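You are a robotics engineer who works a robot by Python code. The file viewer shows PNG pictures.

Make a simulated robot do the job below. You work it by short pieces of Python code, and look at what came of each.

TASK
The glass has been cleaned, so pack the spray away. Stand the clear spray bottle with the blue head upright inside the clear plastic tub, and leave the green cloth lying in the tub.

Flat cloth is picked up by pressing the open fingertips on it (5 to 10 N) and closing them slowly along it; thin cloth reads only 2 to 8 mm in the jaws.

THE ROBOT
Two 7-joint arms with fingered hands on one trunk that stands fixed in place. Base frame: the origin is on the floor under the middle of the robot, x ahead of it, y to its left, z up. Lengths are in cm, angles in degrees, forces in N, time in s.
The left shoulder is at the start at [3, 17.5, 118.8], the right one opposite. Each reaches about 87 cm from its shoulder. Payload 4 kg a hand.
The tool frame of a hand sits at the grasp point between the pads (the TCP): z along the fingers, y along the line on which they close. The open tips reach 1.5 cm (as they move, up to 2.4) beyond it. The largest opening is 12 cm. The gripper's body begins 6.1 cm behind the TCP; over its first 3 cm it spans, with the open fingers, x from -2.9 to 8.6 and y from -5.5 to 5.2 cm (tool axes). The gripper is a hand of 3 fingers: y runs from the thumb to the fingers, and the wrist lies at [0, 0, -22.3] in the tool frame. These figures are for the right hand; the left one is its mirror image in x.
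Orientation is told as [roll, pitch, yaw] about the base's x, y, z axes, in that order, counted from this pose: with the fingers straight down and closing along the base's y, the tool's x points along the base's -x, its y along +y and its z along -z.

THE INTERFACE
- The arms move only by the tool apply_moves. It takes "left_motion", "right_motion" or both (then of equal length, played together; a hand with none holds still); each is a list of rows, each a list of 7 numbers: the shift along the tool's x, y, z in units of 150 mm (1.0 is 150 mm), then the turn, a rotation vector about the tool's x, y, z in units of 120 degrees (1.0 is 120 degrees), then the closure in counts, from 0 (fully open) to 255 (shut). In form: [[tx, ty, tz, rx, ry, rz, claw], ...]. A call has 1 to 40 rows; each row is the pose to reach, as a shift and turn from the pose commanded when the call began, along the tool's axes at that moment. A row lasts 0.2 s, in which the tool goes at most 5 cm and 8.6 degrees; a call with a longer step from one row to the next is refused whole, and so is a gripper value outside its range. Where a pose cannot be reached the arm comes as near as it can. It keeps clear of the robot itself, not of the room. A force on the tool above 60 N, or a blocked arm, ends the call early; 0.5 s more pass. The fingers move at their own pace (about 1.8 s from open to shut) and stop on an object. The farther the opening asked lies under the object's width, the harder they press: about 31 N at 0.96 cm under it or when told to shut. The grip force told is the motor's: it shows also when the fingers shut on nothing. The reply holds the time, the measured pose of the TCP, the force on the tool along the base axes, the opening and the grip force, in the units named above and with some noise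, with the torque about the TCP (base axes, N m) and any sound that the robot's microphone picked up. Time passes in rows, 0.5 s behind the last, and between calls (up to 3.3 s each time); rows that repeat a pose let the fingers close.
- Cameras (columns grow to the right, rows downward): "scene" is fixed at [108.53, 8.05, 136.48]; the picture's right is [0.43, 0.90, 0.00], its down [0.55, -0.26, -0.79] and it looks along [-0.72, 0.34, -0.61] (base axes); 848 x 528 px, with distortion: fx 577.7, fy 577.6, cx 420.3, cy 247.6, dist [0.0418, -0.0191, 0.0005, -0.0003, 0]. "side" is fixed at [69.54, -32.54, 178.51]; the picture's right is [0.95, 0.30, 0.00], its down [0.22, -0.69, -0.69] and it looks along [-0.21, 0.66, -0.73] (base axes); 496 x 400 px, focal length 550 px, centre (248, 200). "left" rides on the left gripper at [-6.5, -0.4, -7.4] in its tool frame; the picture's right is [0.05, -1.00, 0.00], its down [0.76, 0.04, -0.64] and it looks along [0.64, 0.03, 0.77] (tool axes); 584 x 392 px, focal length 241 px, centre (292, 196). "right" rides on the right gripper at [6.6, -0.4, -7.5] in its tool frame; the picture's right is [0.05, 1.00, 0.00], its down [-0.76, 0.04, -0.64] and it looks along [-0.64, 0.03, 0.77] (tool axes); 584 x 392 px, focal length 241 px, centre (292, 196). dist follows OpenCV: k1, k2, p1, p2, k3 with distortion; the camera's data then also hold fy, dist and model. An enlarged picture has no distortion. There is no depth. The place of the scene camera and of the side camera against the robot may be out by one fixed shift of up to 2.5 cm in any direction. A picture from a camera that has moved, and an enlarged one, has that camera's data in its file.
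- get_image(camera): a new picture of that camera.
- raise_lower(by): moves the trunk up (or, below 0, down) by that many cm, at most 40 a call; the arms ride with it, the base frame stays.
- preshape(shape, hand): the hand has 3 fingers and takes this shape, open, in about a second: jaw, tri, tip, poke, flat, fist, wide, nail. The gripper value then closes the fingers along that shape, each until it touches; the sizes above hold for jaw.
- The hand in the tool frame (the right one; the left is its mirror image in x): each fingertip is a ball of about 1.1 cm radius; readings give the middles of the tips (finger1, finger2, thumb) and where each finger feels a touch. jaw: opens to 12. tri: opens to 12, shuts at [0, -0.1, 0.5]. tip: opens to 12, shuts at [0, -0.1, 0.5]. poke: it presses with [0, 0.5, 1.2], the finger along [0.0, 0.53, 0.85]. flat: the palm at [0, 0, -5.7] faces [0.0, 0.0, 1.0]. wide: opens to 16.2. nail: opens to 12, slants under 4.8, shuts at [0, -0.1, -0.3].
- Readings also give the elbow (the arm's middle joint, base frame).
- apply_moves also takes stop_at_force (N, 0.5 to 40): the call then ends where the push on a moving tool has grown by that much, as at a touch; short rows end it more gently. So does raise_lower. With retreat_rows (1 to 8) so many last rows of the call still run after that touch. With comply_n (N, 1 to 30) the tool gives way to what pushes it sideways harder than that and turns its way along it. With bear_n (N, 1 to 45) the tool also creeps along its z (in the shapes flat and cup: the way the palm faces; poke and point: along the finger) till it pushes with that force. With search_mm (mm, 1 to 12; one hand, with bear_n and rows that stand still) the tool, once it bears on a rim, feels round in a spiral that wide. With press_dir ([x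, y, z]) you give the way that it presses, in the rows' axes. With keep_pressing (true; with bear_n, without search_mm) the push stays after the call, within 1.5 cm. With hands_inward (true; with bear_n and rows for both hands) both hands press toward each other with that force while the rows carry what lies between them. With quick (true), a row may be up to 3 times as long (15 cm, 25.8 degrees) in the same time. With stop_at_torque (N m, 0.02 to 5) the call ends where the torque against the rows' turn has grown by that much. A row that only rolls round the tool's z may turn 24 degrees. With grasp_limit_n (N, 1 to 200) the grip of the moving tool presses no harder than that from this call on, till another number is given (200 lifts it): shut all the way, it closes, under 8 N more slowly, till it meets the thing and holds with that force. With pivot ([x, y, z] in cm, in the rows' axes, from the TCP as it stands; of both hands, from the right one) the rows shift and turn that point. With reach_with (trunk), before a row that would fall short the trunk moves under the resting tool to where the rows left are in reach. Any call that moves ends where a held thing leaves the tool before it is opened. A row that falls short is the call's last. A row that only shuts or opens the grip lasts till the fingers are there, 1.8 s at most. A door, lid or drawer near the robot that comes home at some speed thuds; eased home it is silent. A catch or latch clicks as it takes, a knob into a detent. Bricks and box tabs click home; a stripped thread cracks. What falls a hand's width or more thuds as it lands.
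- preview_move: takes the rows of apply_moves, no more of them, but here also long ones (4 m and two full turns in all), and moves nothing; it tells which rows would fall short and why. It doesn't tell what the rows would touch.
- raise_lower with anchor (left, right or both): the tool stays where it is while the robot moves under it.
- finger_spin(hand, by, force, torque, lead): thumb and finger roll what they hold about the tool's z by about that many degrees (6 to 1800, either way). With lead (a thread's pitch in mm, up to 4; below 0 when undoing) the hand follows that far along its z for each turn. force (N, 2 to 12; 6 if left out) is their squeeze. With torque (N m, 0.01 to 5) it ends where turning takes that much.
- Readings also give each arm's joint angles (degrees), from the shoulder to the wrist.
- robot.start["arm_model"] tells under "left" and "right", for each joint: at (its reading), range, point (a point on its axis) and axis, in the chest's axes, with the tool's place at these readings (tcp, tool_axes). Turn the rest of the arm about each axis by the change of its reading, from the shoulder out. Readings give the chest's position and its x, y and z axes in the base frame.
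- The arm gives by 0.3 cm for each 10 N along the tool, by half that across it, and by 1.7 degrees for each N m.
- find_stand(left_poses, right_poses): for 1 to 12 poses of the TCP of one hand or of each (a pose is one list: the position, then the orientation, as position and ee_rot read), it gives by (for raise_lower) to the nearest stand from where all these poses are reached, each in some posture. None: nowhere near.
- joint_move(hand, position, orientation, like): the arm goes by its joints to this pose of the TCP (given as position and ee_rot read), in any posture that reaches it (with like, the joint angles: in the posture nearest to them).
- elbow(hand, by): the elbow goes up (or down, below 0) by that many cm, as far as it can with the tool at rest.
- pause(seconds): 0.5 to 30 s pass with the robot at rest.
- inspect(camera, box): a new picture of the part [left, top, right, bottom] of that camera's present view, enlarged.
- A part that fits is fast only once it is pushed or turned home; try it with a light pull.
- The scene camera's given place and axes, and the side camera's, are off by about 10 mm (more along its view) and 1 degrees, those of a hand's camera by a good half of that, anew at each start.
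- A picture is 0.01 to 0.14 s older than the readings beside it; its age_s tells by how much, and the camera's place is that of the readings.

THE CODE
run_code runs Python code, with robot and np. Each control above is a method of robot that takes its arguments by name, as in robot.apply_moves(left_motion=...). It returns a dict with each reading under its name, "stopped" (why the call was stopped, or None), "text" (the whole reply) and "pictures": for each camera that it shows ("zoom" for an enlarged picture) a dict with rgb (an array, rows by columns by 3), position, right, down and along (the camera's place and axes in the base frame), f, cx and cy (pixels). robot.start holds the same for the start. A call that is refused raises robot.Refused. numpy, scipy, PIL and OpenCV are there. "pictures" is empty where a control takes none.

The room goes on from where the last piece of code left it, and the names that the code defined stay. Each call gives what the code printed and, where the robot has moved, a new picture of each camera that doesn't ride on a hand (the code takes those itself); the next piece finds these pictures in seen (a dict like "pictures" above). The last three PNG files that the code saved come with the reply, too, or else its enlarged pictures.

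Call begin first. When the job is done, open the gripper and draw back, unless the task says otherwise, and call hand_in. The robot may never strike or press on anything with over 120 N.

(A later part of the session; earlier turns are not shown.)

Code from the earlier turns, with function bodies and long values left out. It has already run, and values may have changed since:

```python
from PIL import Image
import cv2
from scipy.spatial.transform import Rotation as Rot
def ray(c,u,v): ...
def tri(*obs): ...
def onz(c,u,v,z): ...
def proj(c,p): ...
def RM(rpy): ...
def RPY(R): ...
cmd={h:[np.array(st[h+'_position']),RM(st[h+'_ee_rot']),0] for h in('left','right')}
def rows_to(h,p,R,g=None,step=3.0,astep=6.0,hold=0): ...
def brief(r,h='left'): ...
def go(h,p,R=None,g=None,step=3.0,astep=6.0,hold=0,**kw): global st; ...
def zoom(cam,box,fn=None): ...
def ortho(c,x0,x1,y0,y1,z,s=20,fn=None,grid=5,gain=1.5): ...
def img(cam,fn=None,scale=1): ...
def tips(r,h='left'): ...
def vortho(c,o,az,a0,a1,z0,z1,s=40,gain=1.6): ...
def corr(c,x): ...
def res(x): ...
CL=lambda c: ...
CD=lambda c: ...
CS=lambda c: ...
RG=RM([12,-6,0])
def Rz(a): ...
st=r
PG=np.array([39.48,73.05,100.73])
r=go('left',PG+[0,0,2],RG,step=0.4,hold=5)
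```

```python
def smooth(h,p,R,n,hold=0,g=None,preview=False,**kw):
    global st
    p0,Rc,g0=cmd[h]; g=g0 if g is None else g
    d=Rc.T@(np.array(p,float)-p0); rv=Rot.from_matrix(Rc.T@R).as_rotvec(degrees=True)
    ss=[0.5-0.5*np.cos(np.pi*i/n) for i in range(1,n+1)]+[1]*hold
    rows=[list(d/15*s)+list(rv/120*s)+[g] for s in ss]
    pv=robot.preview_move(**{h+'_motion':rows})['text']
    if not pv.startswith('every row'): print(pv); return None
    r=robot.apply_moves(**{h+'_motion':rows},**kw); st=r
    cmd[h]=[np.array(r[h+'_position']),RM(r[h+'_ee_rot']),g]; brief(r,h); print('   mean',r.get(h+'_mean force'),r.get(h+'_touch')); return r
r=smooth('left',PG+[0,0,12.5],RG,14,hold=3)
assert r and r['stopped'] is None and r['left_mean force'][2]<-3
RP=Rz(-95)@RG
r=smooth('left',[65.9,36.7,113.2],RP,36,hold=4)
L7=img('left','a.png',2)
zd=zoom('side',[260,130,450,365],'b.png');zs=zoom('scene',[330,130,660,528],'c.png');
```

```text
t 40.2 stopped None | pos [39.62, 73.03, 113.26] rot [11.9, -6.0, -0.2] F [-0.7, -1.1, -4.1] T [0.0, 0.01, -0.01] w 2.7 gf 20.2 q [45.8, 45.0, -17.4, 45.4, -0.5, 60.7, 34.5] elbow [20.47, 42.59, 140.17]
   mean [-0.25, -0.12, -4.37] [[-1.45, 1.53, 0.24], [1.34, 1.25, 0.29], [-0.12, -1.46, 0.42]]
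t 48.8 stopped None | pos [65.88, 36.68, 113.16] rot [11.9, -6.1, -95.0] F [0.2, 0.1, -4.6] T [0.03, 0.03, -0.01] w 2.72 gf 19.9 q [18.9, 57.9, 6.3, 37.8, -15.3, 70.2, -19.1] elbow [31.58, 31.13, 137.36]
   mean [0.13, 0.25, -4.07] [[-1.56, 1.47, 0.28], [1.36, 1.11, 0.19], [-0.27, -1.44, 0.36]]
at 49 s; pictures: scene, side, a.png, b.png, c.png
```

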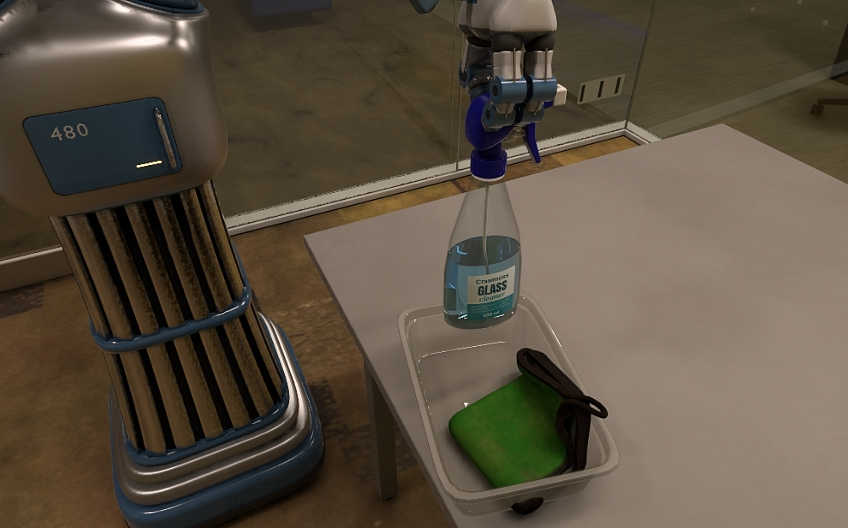

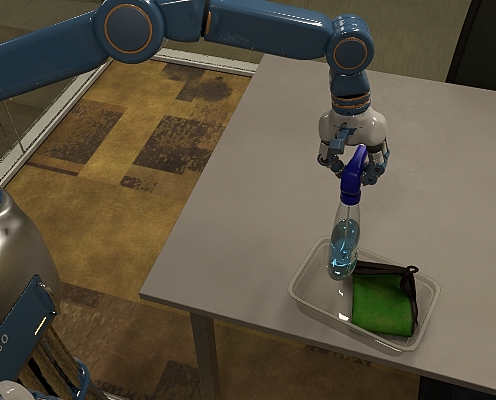

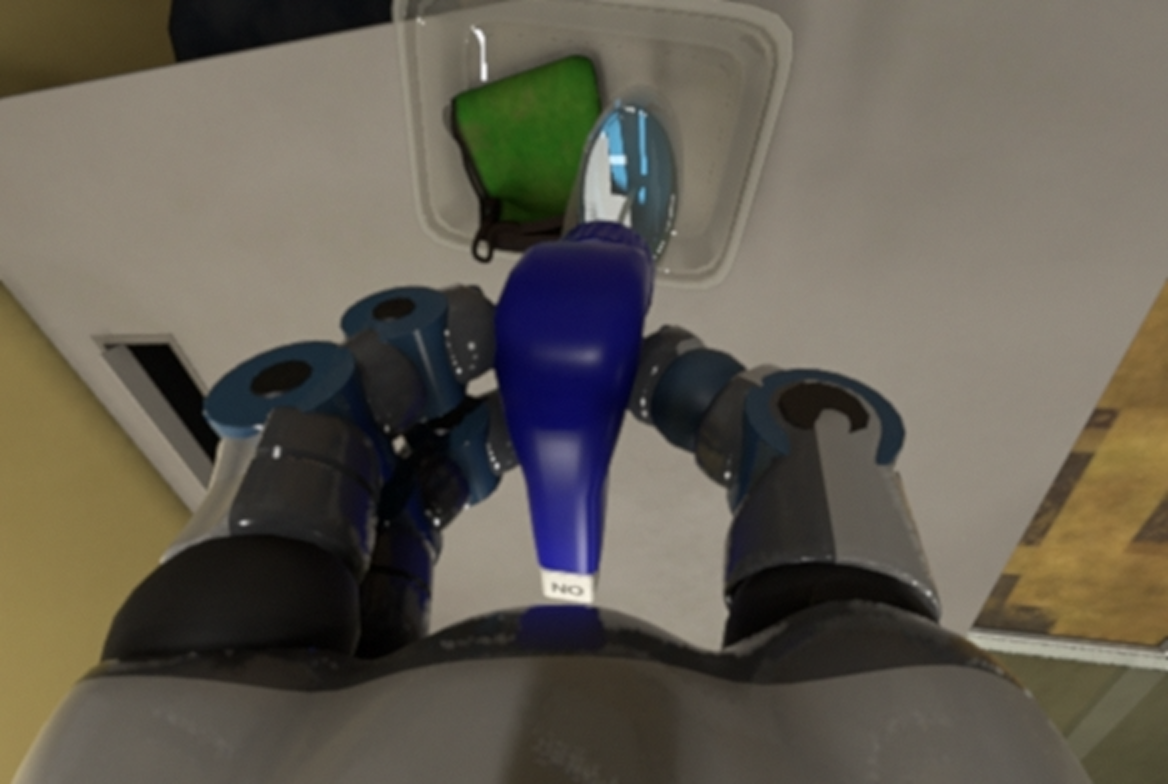

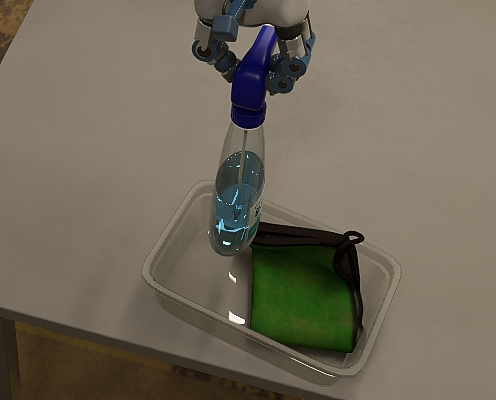

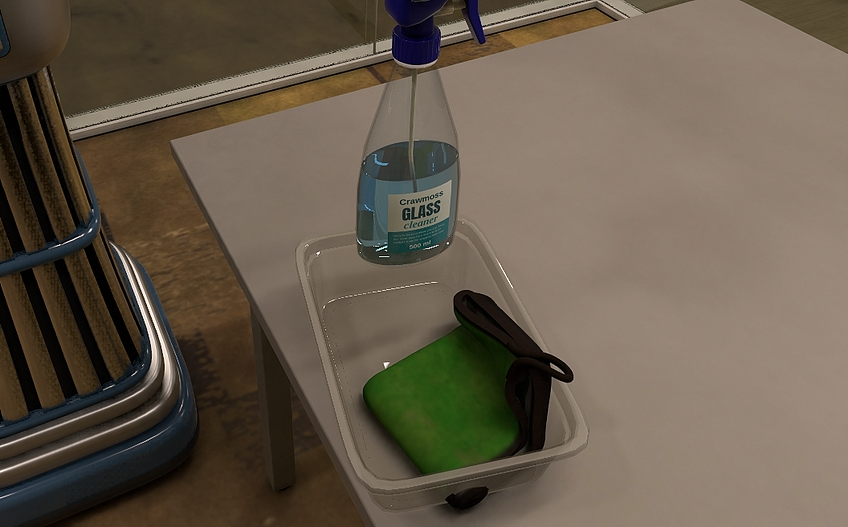

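```python
def ell(c,a,b,az,n=60):
    t=np.linspace(0,2*np.pi,n);e1=np.array([np.cos(np.radians(az)),np.sin(np.radians(az)),0]);e2=np.array([-e1[1],e1[0],0])
    return np.array(c)+np.outer(a*np.cos(t),e1)+np.outer(b*np.sin(t),e2)
def draw(c,curves,gain=1.5):
    im=np.clip(c['rgb']*gain,0,255).astype('u1').copy()
    for P,col in curves:
        cv2.polylines(im,[np.array([proj(c,p)*16 for p in P]).astype('i4')],False,col,1,cv2.LINE_AA,4)
    return im
def model(ax,zb,az=85):
    return [(ell([*ax,zb+0.3],4.1,2.5,az),(255,255,0)),(ell([*ax,zb+9.8],4.0,2.4,az),(255,0,0)),(ell([*ax,zb+19.1],1.7,1.7,az),(0,255,0)),(ell([*ax,75.7],4.2,2.6,az),(255,0,255))]
zd=zoom('side',[290,180,410,320]);zs=zoom('scene',[400,150,580,420])
ax=[65.85,36.05];zb=75.4+12.43
Image.fromarray(draw(CD(zd),model(ax,zb))).resize((992,800)).save('a.png');Image.fromarray(draw(CS(zs),model(ax,zb))).resize((1272,792)).save('b.png')
zl=zoom('left',[190,0,410,150]);Image.fromarray(draw(CL(zl),model(ax,zb),1.1)).resize((1168,784)).save('c.png')
```

```text
at 49 s; pictures: a.png, b.png, c.png
```

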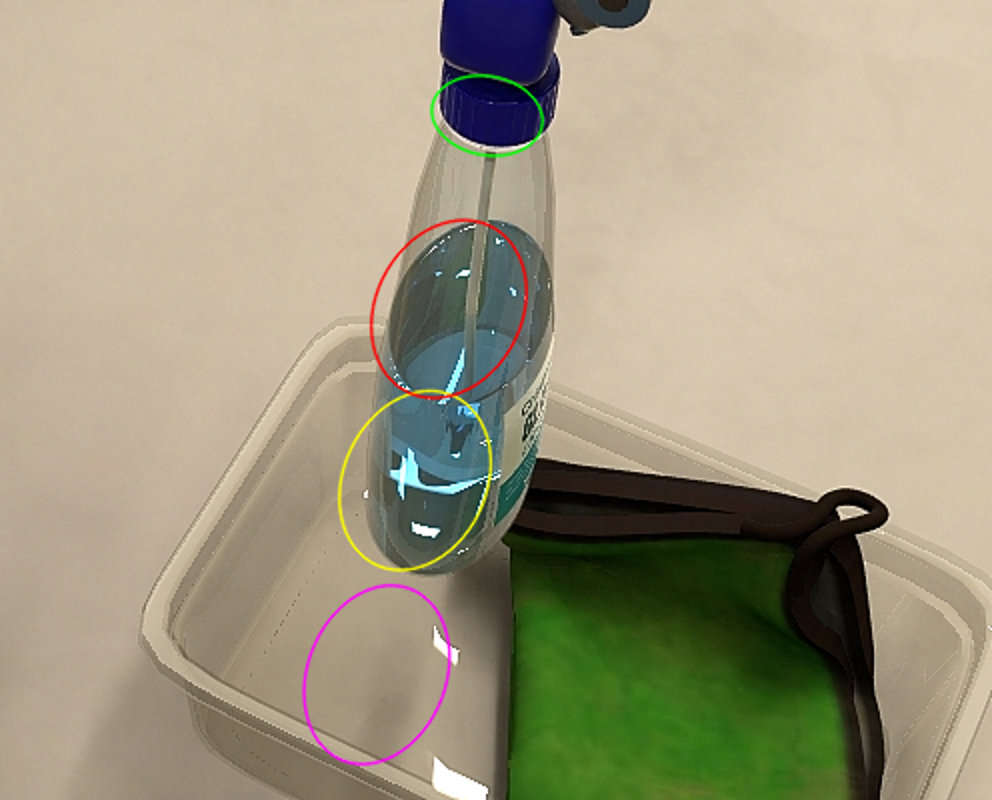

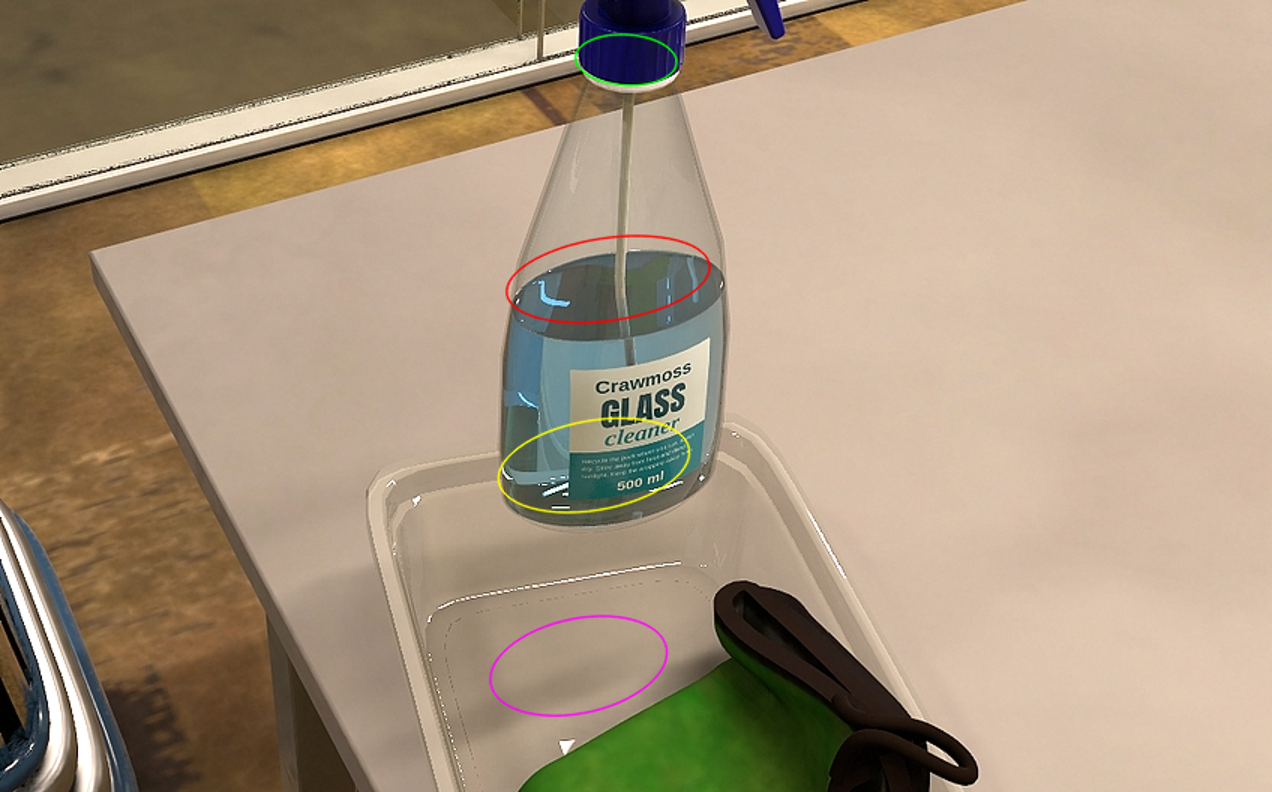

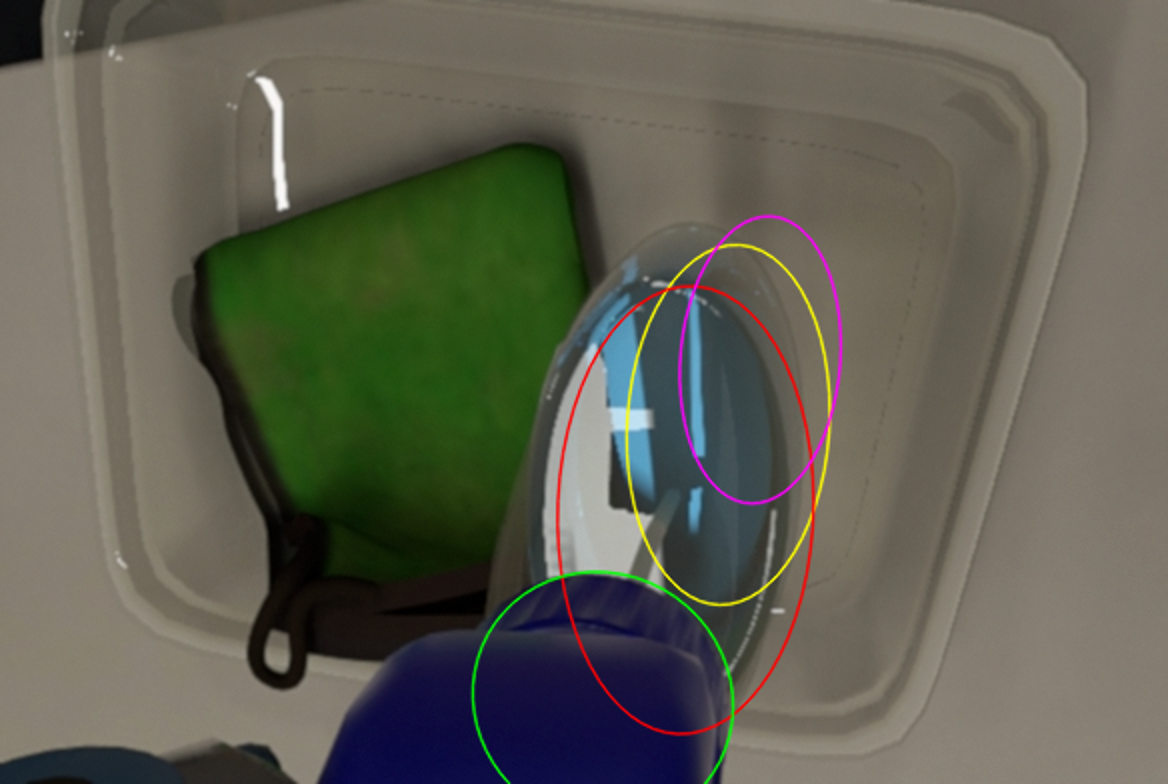

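```python
RP2=Rot.from_euler('y',2.0,degrees=True).as_matrix()@Rz(-2)@RP
r=smooth('left',[65.7,36.5,109.5],RP2,10,hold=2)
r=smooth('left',[65.7,36.5,104.8],RP2,12,hold=4,stop_at_force=2.5)
zd=zoom('side',[280,190,410,340]);zs=zoom('scene',[390,190,590,440])
ax=[65.7,35.85];zb=75.4+st['left_position'][2]-100.73
Image.fromarray(draw(CD(zd),model(ax,zb,83))).resize((992,800)).save('a.png');Image.fromarray(draw(CS(zs),model(ax,zb,83))).resize((1272,792)).save('b.png')
zl=zoom('left',[190,0,410,150]);Image.fromarray(draw(CL(zl),model(ax,zb,83),1.1)).resize((1168,784)).save('c.png')
```

```text
t 51.5 stopped None | pos [65.65, 36.44, 109.6] rot [10.2, -6.0, -96.8] F [0.7, -0.5, -3.9] T [-0.02, -0.01, 0.0] w 2.58 gf 20.1 q [19.5, 61.6, 6.1, 36.6, -15.7, 69.5, -21.2] elbow [32.12, 31.39, 135.36]
   mean [0.1, -0.12, -3.47] [[-1.47, 1.5, 0.38], [1.4, 1.14, 0.16], [-0.21, -1.49, 0.47]]
t 55.0 stopped None | pos [65.85, 36.55, 104.71] rot [9.9, -6.2, -96.9] F [0.0, 0.3, -4.8] T [0.05, 0.0, -0.03] w 2.57 gf 20.2 q [21.0, 65.9, 5.9, 36.5, -15.5, 65.5, -22.1] elbow [32.76, 31.35, 132.79]
   mean [0.62, -0.08, -4.22] [[-1.5, 1.54, 0.37], [1.44, 1.14, 0.21], [-0.18, -1.48, 0.36]]
at 55 s; pictures: scene, side, a.png, b.png, c.png
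```

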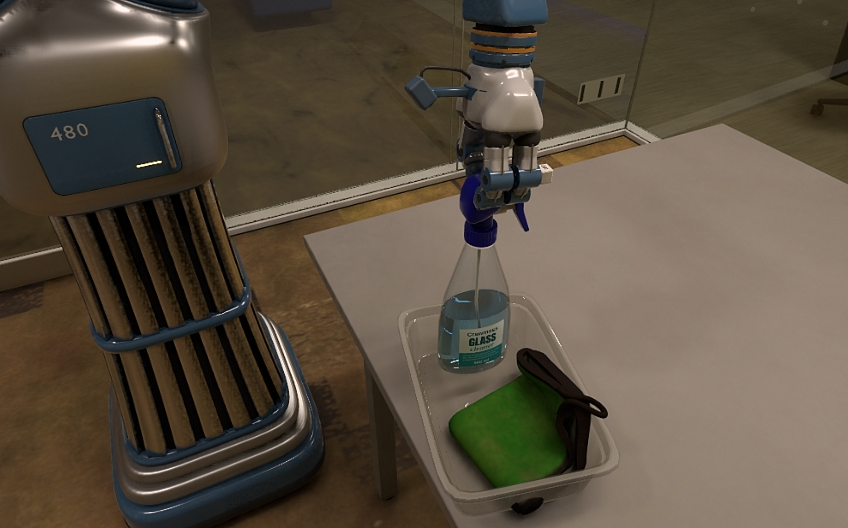

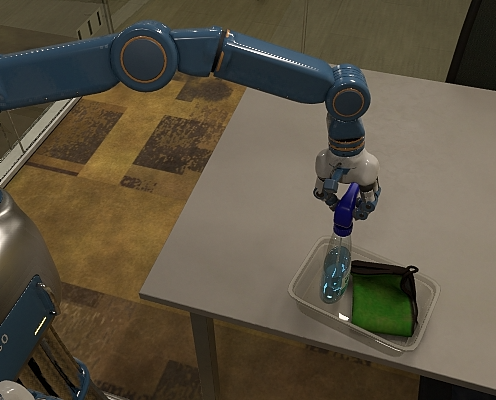

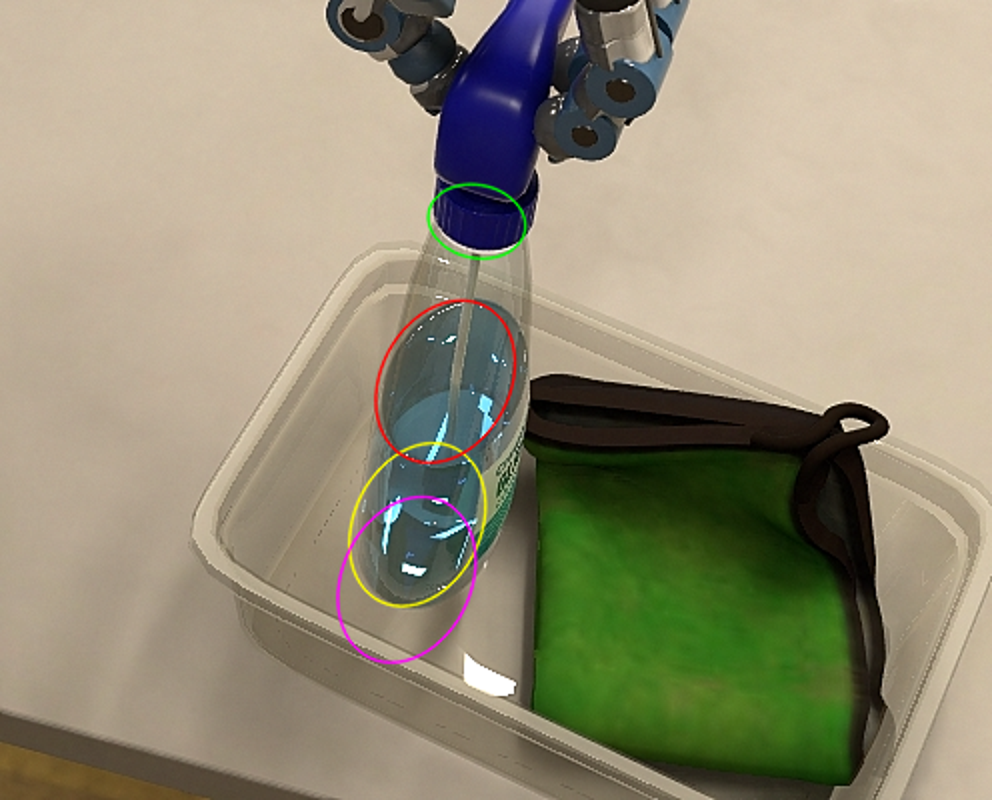

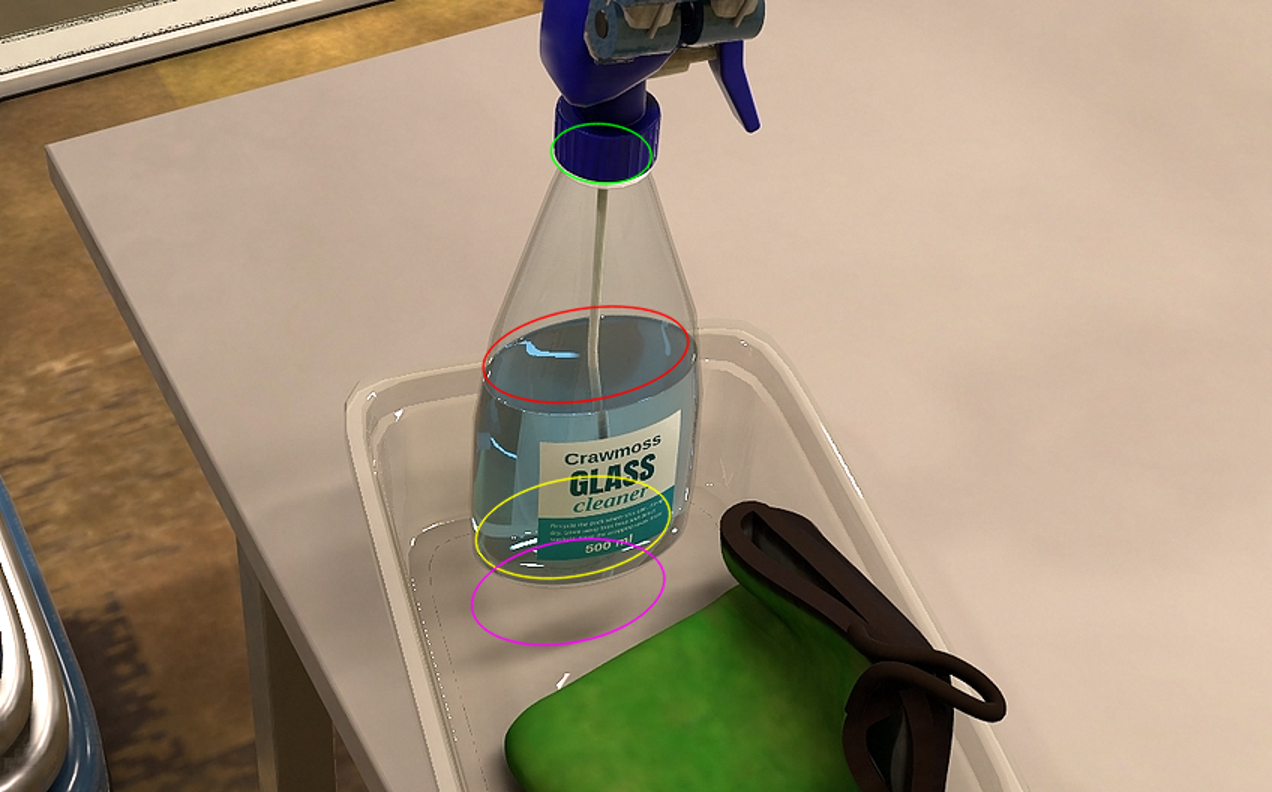

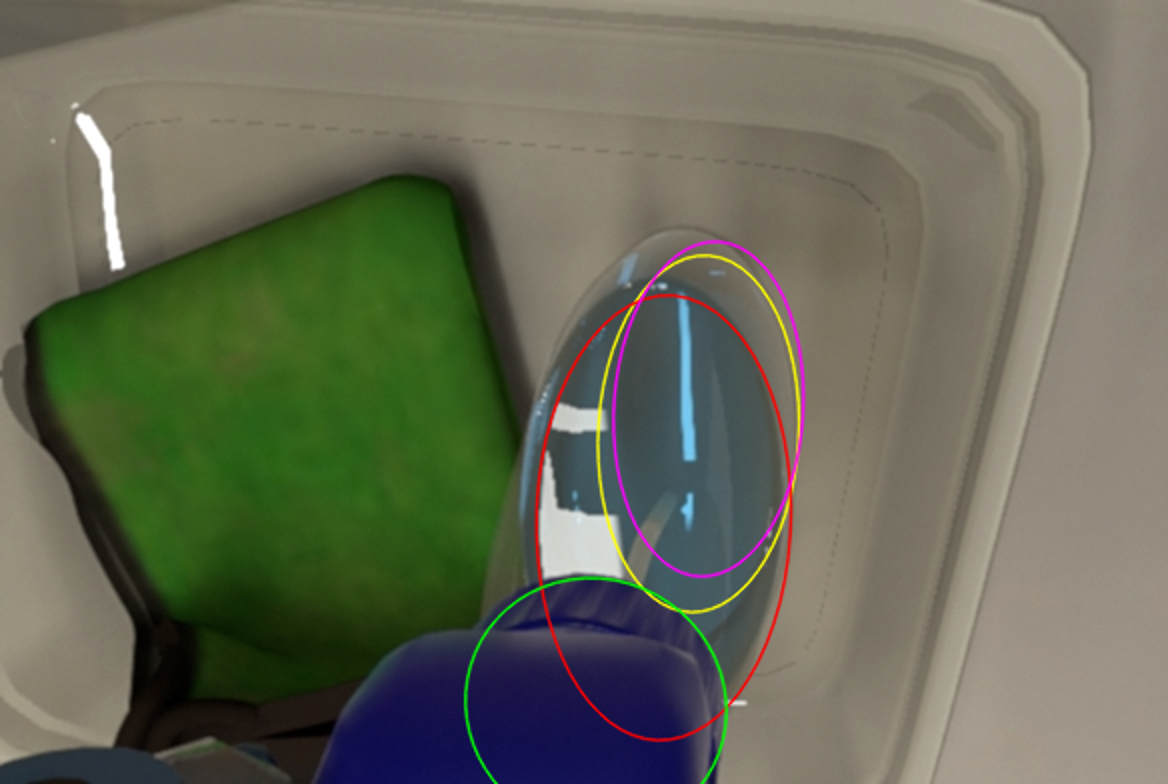

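```python
RP3=Rot.from_euler('y',0.3,degrees=True).as_matrix()@RP2
r=smooth('left',[65.4,36.2,102.3],RP3,8,hold=3,stop_at_force=2.5)
if r['stopped'] is None:
    r=go('left',[65.4,36.2,100.2],RP3,step=0.1,stop_at_force=2.5)
r=robot.pause(seconds=1.0); brief(r); print(r.get('left_mean force'),r.get('left_touch'))
zd=zoom('side',[280,190,410,340],'a.png');zs=zoom('scene',[390,190,590,440],'b.png')
```

```text
t 57.4 stopped None | pos [65.24, 36.21, 102.27] rot [9.9, -6.2, -96.9] F [-0.1, -0.2, -4.3] T [0.04, 0.02, 0.02] w 2.55 gf 20.4 q [21.6, 66.0, 5.6, 40.6, -15.6, 61.2, -21.7] elbow [32.94, 31.49, 132.28]
   mean [0.16, 0.13, -3.98] [[-1.55, 1.53, 0.36], [1.42, 1.2, 0.18], [-0.2, -1.47, 0.43]]
t 60.8 stopped stopped in row 14 (left hand): the force on the tool changed by as much as was asked; the commanded pose now lies on the row's line, as far along as the tool got | pos [65.47, 36.16, 101.29] rot [9.3, -6.6, -96.8] F [-0.6, 0.1, -2.8] T [0.01, -0.03, 0.02] w 2.53 gf 19.5 q [21.7, 68.3, 5.6, 37.5, -15.5, 62.6, -22.1] elbow [33.03, 31.63, 131.31]
t 61.8 stopped None | pos [65.49, 36.16, 101.29] rot [9.3, -6.6, -96.8] F [-0.9, -0.1, -2.5] T [0.04, -0.01, 0.0] w 2.53 gf 19.9 q [21.7, 68.3, 5.6, 37.5, -15.5, 62.6, -22.1] elbow [33.03, 31.63, 131.31]
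[0.15, 0.15, -3.3] [[-1.46, 1.49, 0.42], [1.36, 1.19, 0.18], [-0.18, -1.61, 0.4]]
at 62 s; pictures: scene, side, a.png, b.png
```

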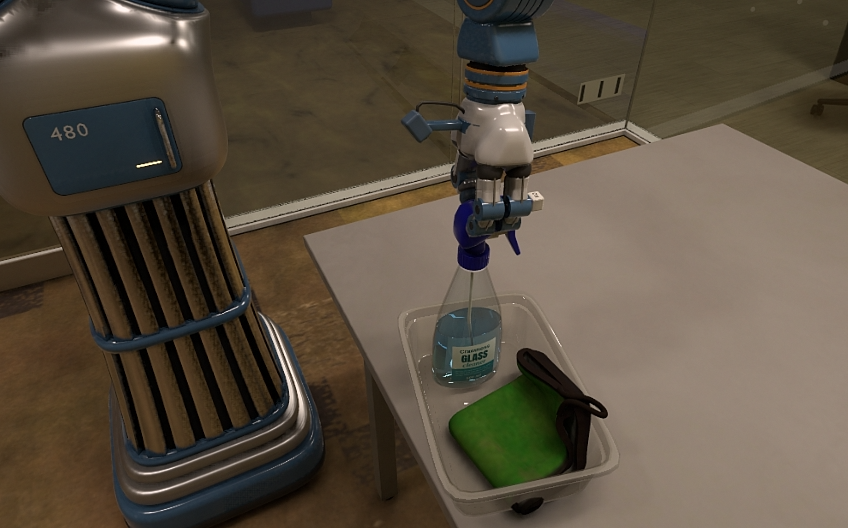

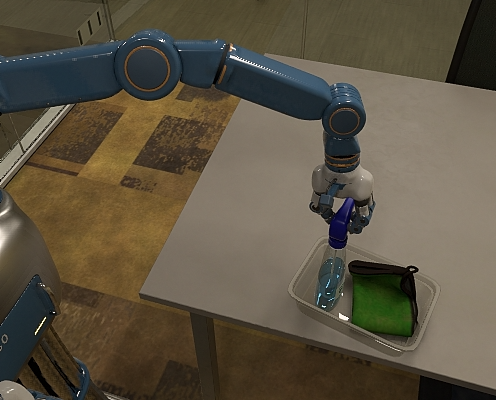

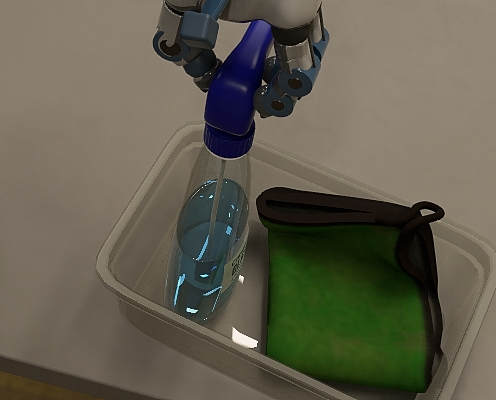

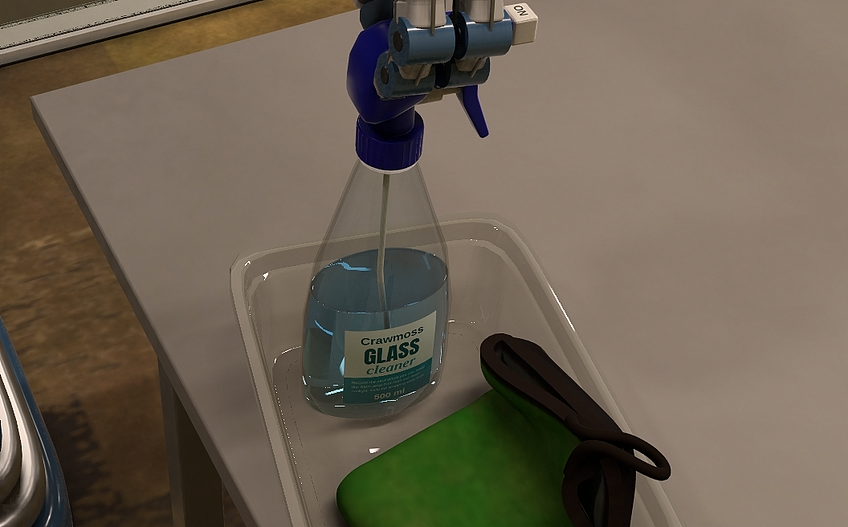

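```python
def nudge(d,g=255,hold=4):
    global st
    dd=RM(st['left_ee_rot']).T@np.array(d,float)/15
    r=robot.apply_moves(left_motion=[list(dd)+[0,0,0,g]]*(1+hold)); st=r; brief(r); print('  mean',r.get('left_mean force'))
    cmd['left']=[np.array(r['left_position']),RM(r['left_ee_rot']),g]; return r
for i in range(6):
    r=nudge([0,0,-0.08])
    if r['left_mean force'][2]>-0.4: break
zd=zoom('side',[280,190,410,340]);zs=zoom('scene',[390,190,590,440])
ax=[65.3,35.7];zb=75.8
Image.fromarray(draw(CD(zd),model(ax,zb,83)[:3])).resize((992,800)).save('a.png');Image.fromarray(draw(CS(zs),model(ax,zb,83)[:3])).resize((1272,792)).save('b.png')
```

```text
t 62.9 stopped None | pos [65.47, 36.14, 101.27] rot [9.3, -6.7, -96.7] F [-0.4, -0.8, -0.3] T [-0.01, 0.0, 0.0] w 2.57 gf 20.5 q [21.7, 68.4, 5.6, 37.4, -15.4, 62.6, -22.1] elbow [33.03, 31.63, 131.31]
  mean [-0.04, 0.2, -1.73]
t 64.0 stopped None | pos [65.43, 36.14, 101.25] rot [9.3, -6.7, -96.7] F [0.1, 0.7, 1.2] T [-0.01, -0.02, -0.01] w 2.55 gf 20.8 q [21.8, 68.3, 5.6, 37.7, -15.4, 62.5, -22.2] elbow [33.03, 31.63, 131.31]
  mean [0.32, 0.52, 0.66]
at 64 s; pictures: scene, side, a.png, b.png
```

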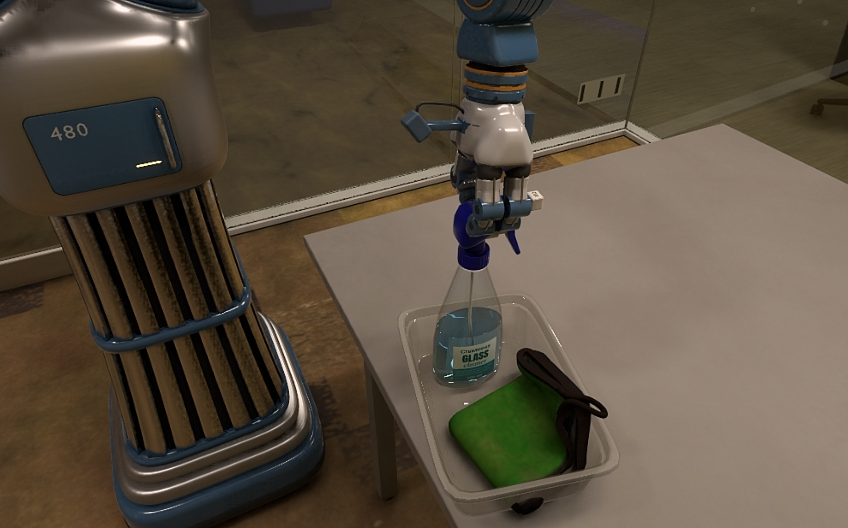

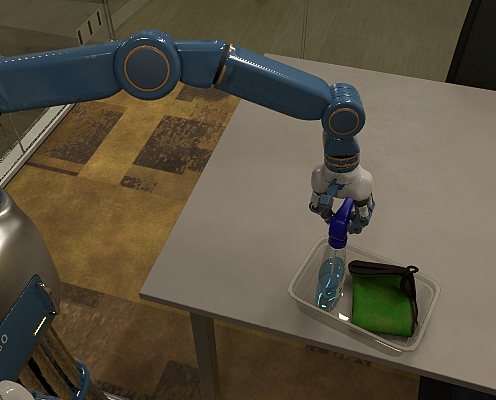

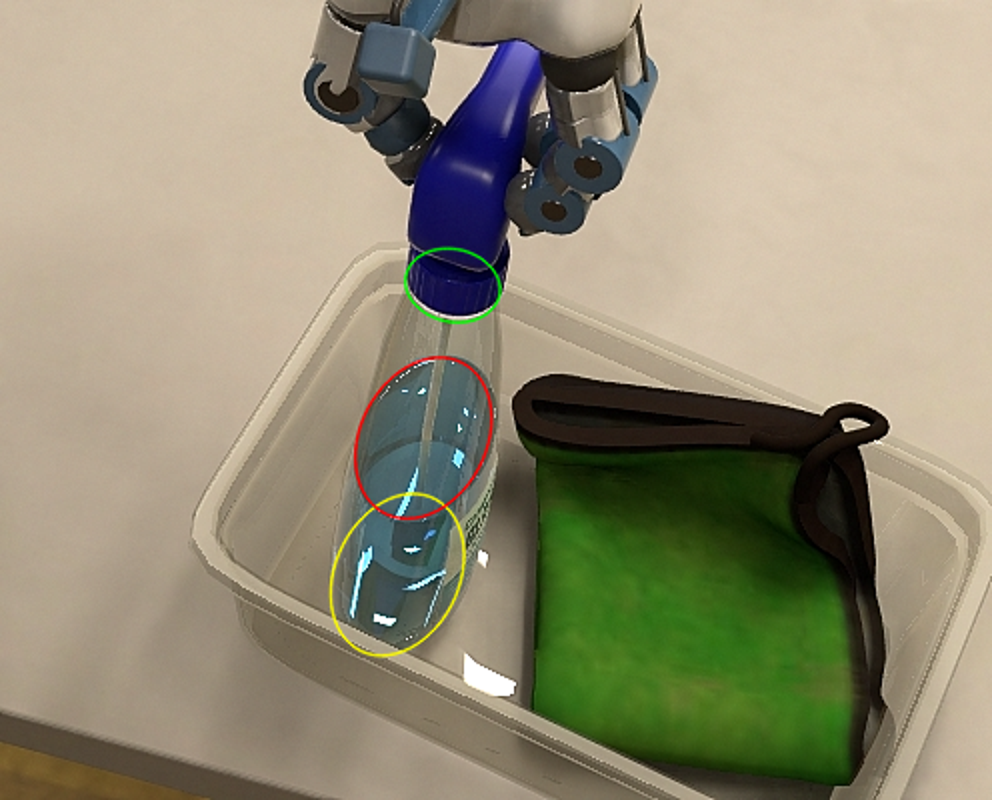

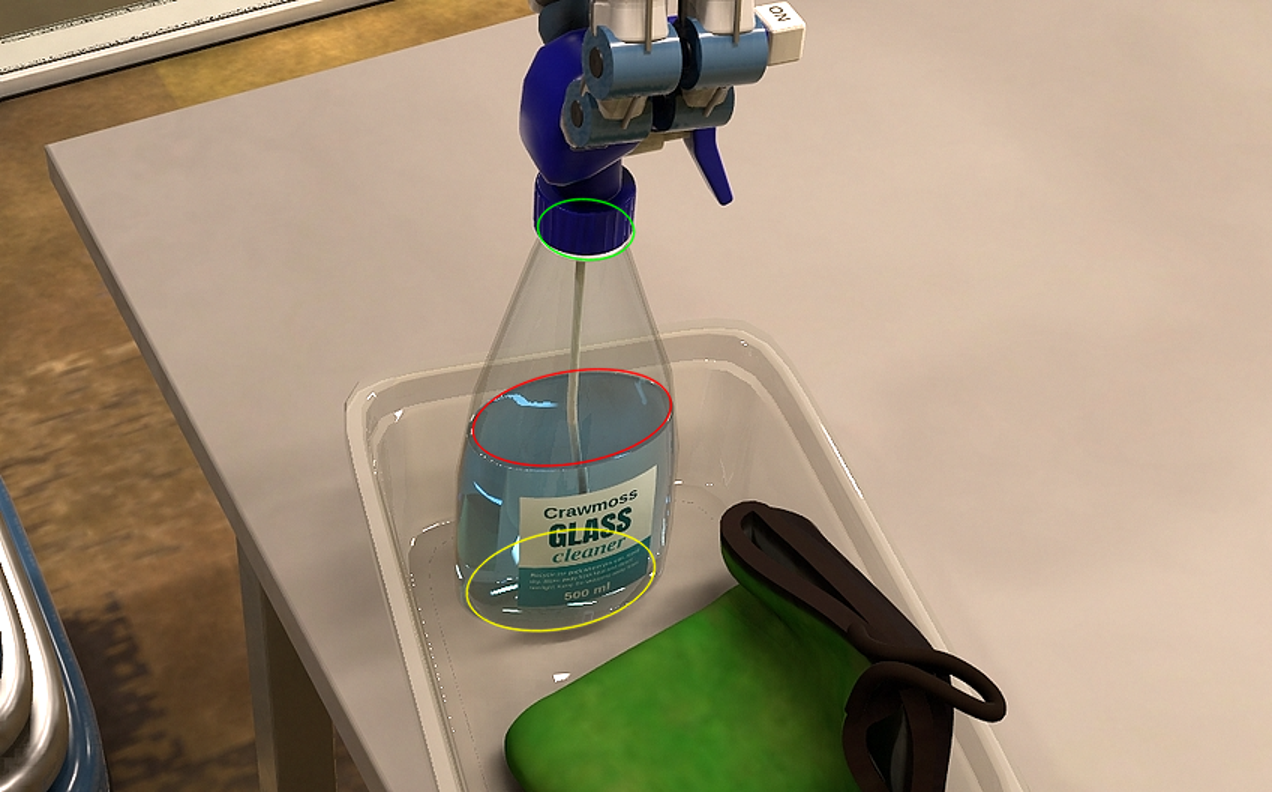

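```python
r=robot.apply_moves(left_motion=[[0,0,0,0,0,0,g] for g in (215,205,198,192,186,180,172,164,155,145,130,110,90,70,70,70)]); st=r; brief(r); print(r.get('left_touch'))
cmd['left']=[np.array(r['left_position']),RM(r['left_ee_rot']),70]
r=robot.pause(seconds=1.5); print(r.get('left_mean force'))
zd=zoom('side',[280,190,410,340]);zs=zoom('scene',[390,190,590,440])
Image.fromarray(draw(CD(zd),model(ax,zb,83)[:3])).save('a.png');Image.fromarray(draw(CS(zs),model(ax,zb,83)[:3])).save('b.png')
img('left','c.png',1.5);
```

```text
t 70.2 stopped None | pos [65.33, 36.1, 101.24] rot [9.4, -6.6, -96.7] F [0.6, -0.9, 0.7] T [-0.02, -0.01, 0.01] w 8.59 gf 0.1 q [21.8, 68.4, 5.6, 37.5, -15.4, 62.6, -22.2] elbow [33.03, 31.63, 131.31]
None
[-0.03, 0.05, 0.09]
at 72 s; pictures: scene, side, a.png, b.png, c.png
```

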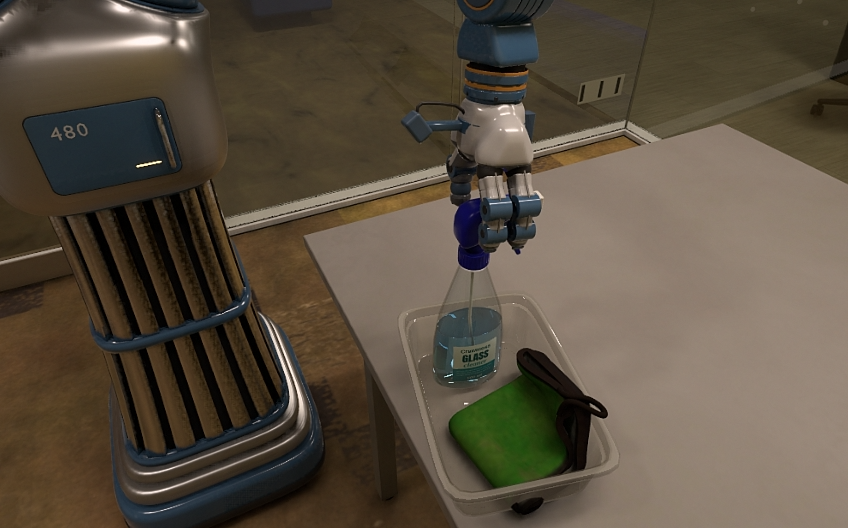

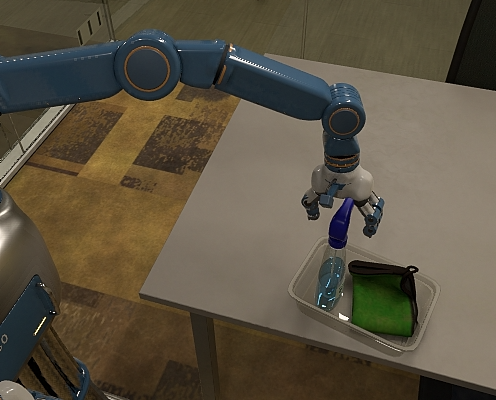

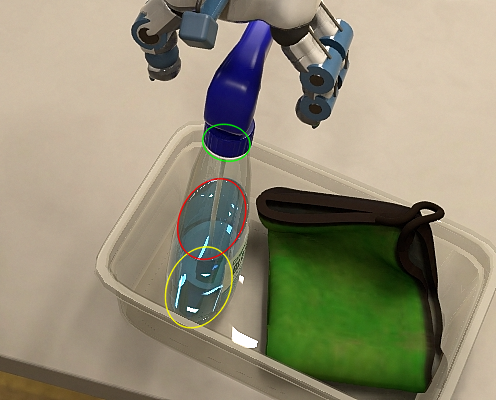

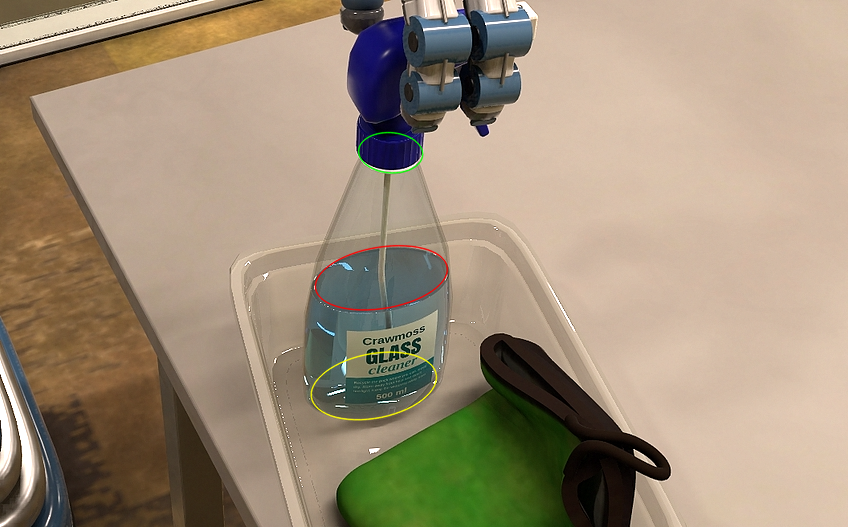

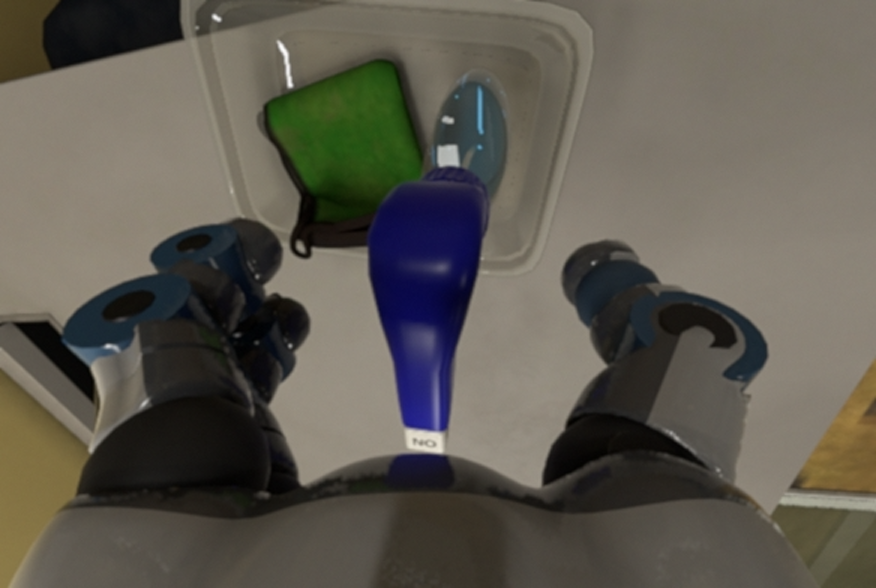

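```python
r=robot.apply_moves(left_motion=[[0,0,0,0,0,0,0]]); cmd['left'][2]=0
r=smooth('left',[64.3,36.3,113],cmd['left'][1],14,hold=1,stop_at_force=4)
assert r and r['stopped'] is None
r=smooth('left',[32,50,116],RM([0,0,-40]),22,hold=1)
r=robot.pause(seconds=4); print(r['text'][:400])
zd=zoom('side',[275,180,455,365],'a.png');zs=zoom('scene',[370,175,650,528],'b.png')
```

```text
t 78.1 stopped None | pos [64.23, 36.31, 112.84] rot [9.3, -6.7, -96.7] F [0.0, 0.1, 0.5] T [0.01, 0.0, 0.03] w 11.96 gf 0.1 q [18.9, 56.4, 5.5, 41.3, -14.7, 71.2, -20.6] elbow [31.14, 31.49, 138.03]
   mean None None
t 82.8 stopped None | pos [31.97, 49.92, 116.04] rot [0.2, -0.2, -39.8] F [0.4, 0.1, 0.0] T [-0.01, 0.01, -0.03] w 11.96 gf 0.1 q [29.3, 11.4, -15.4, 104.5, -14.4, 51.0, 14.0] elbow [11.51, 34.03, 154.58]
   mean None None
clock: 86.8
left_position: [31.89, 49.96, 115.86]
left_ee_rot: [0.2, -0.2, -39.8]
left_ft_force: [0.2, -0.2, -0.3]
left_mean force: [0.08, -0.01, 0.02]
left_torque: [-0.02, 0.01, 0.02]
left_width: 11.95
left_grasp_force: 0.0
left_shape: jaw
left_fingertips: [[-1.61, 7.15, 0.55], [1.52, 7.08, 0.53], [-0.06, -7.2, 0.32]]
left_joint angles: [29.2, 11.4, -15.3, 104.7, -14.5, 50.9, 14.1]
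left_elbow: [1
at 87 s; pictures: scene, side, a.png, b.png
```

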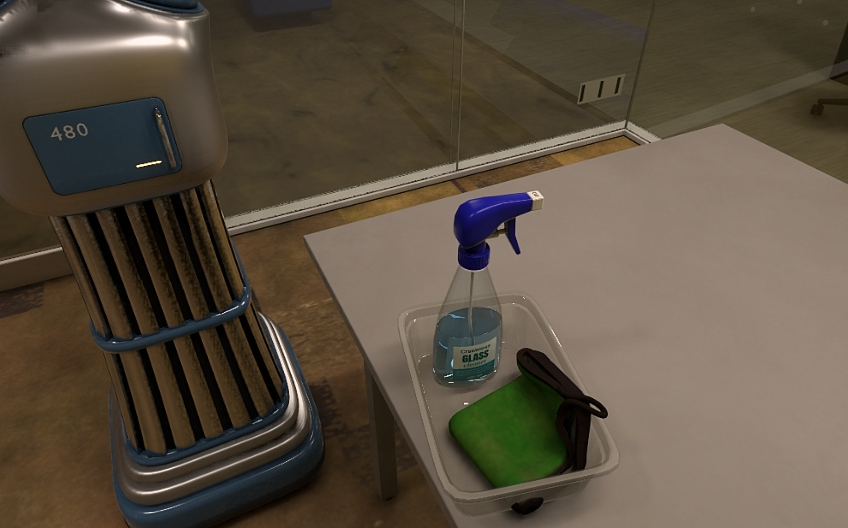

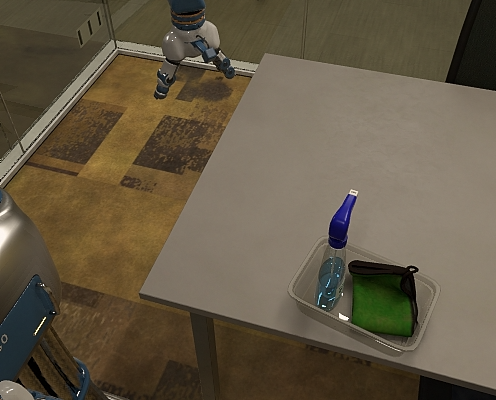

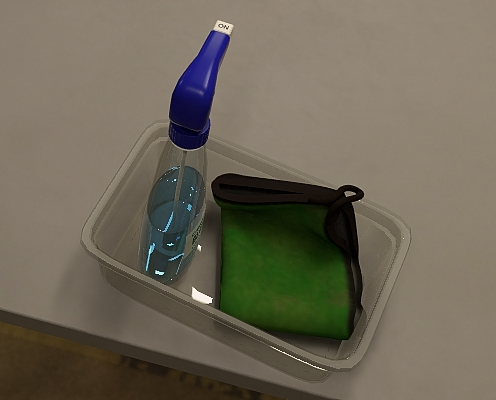

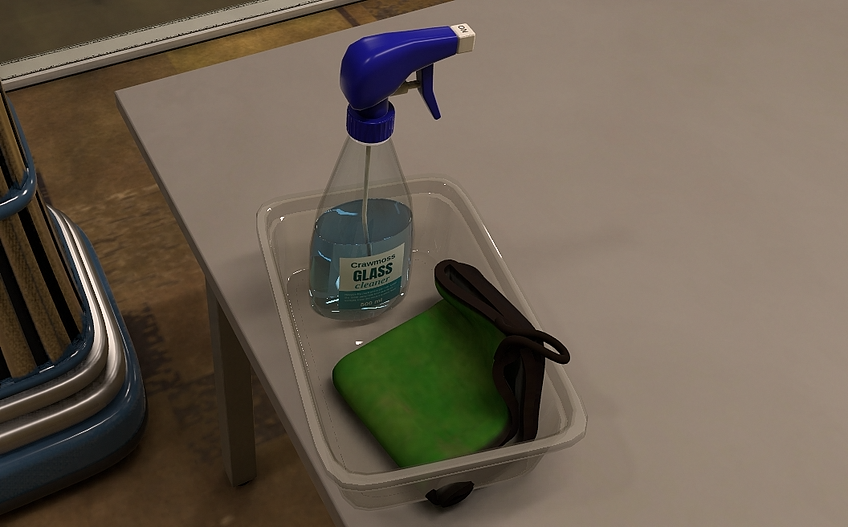

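Request:
hand_in()

```text
Handed in.
```

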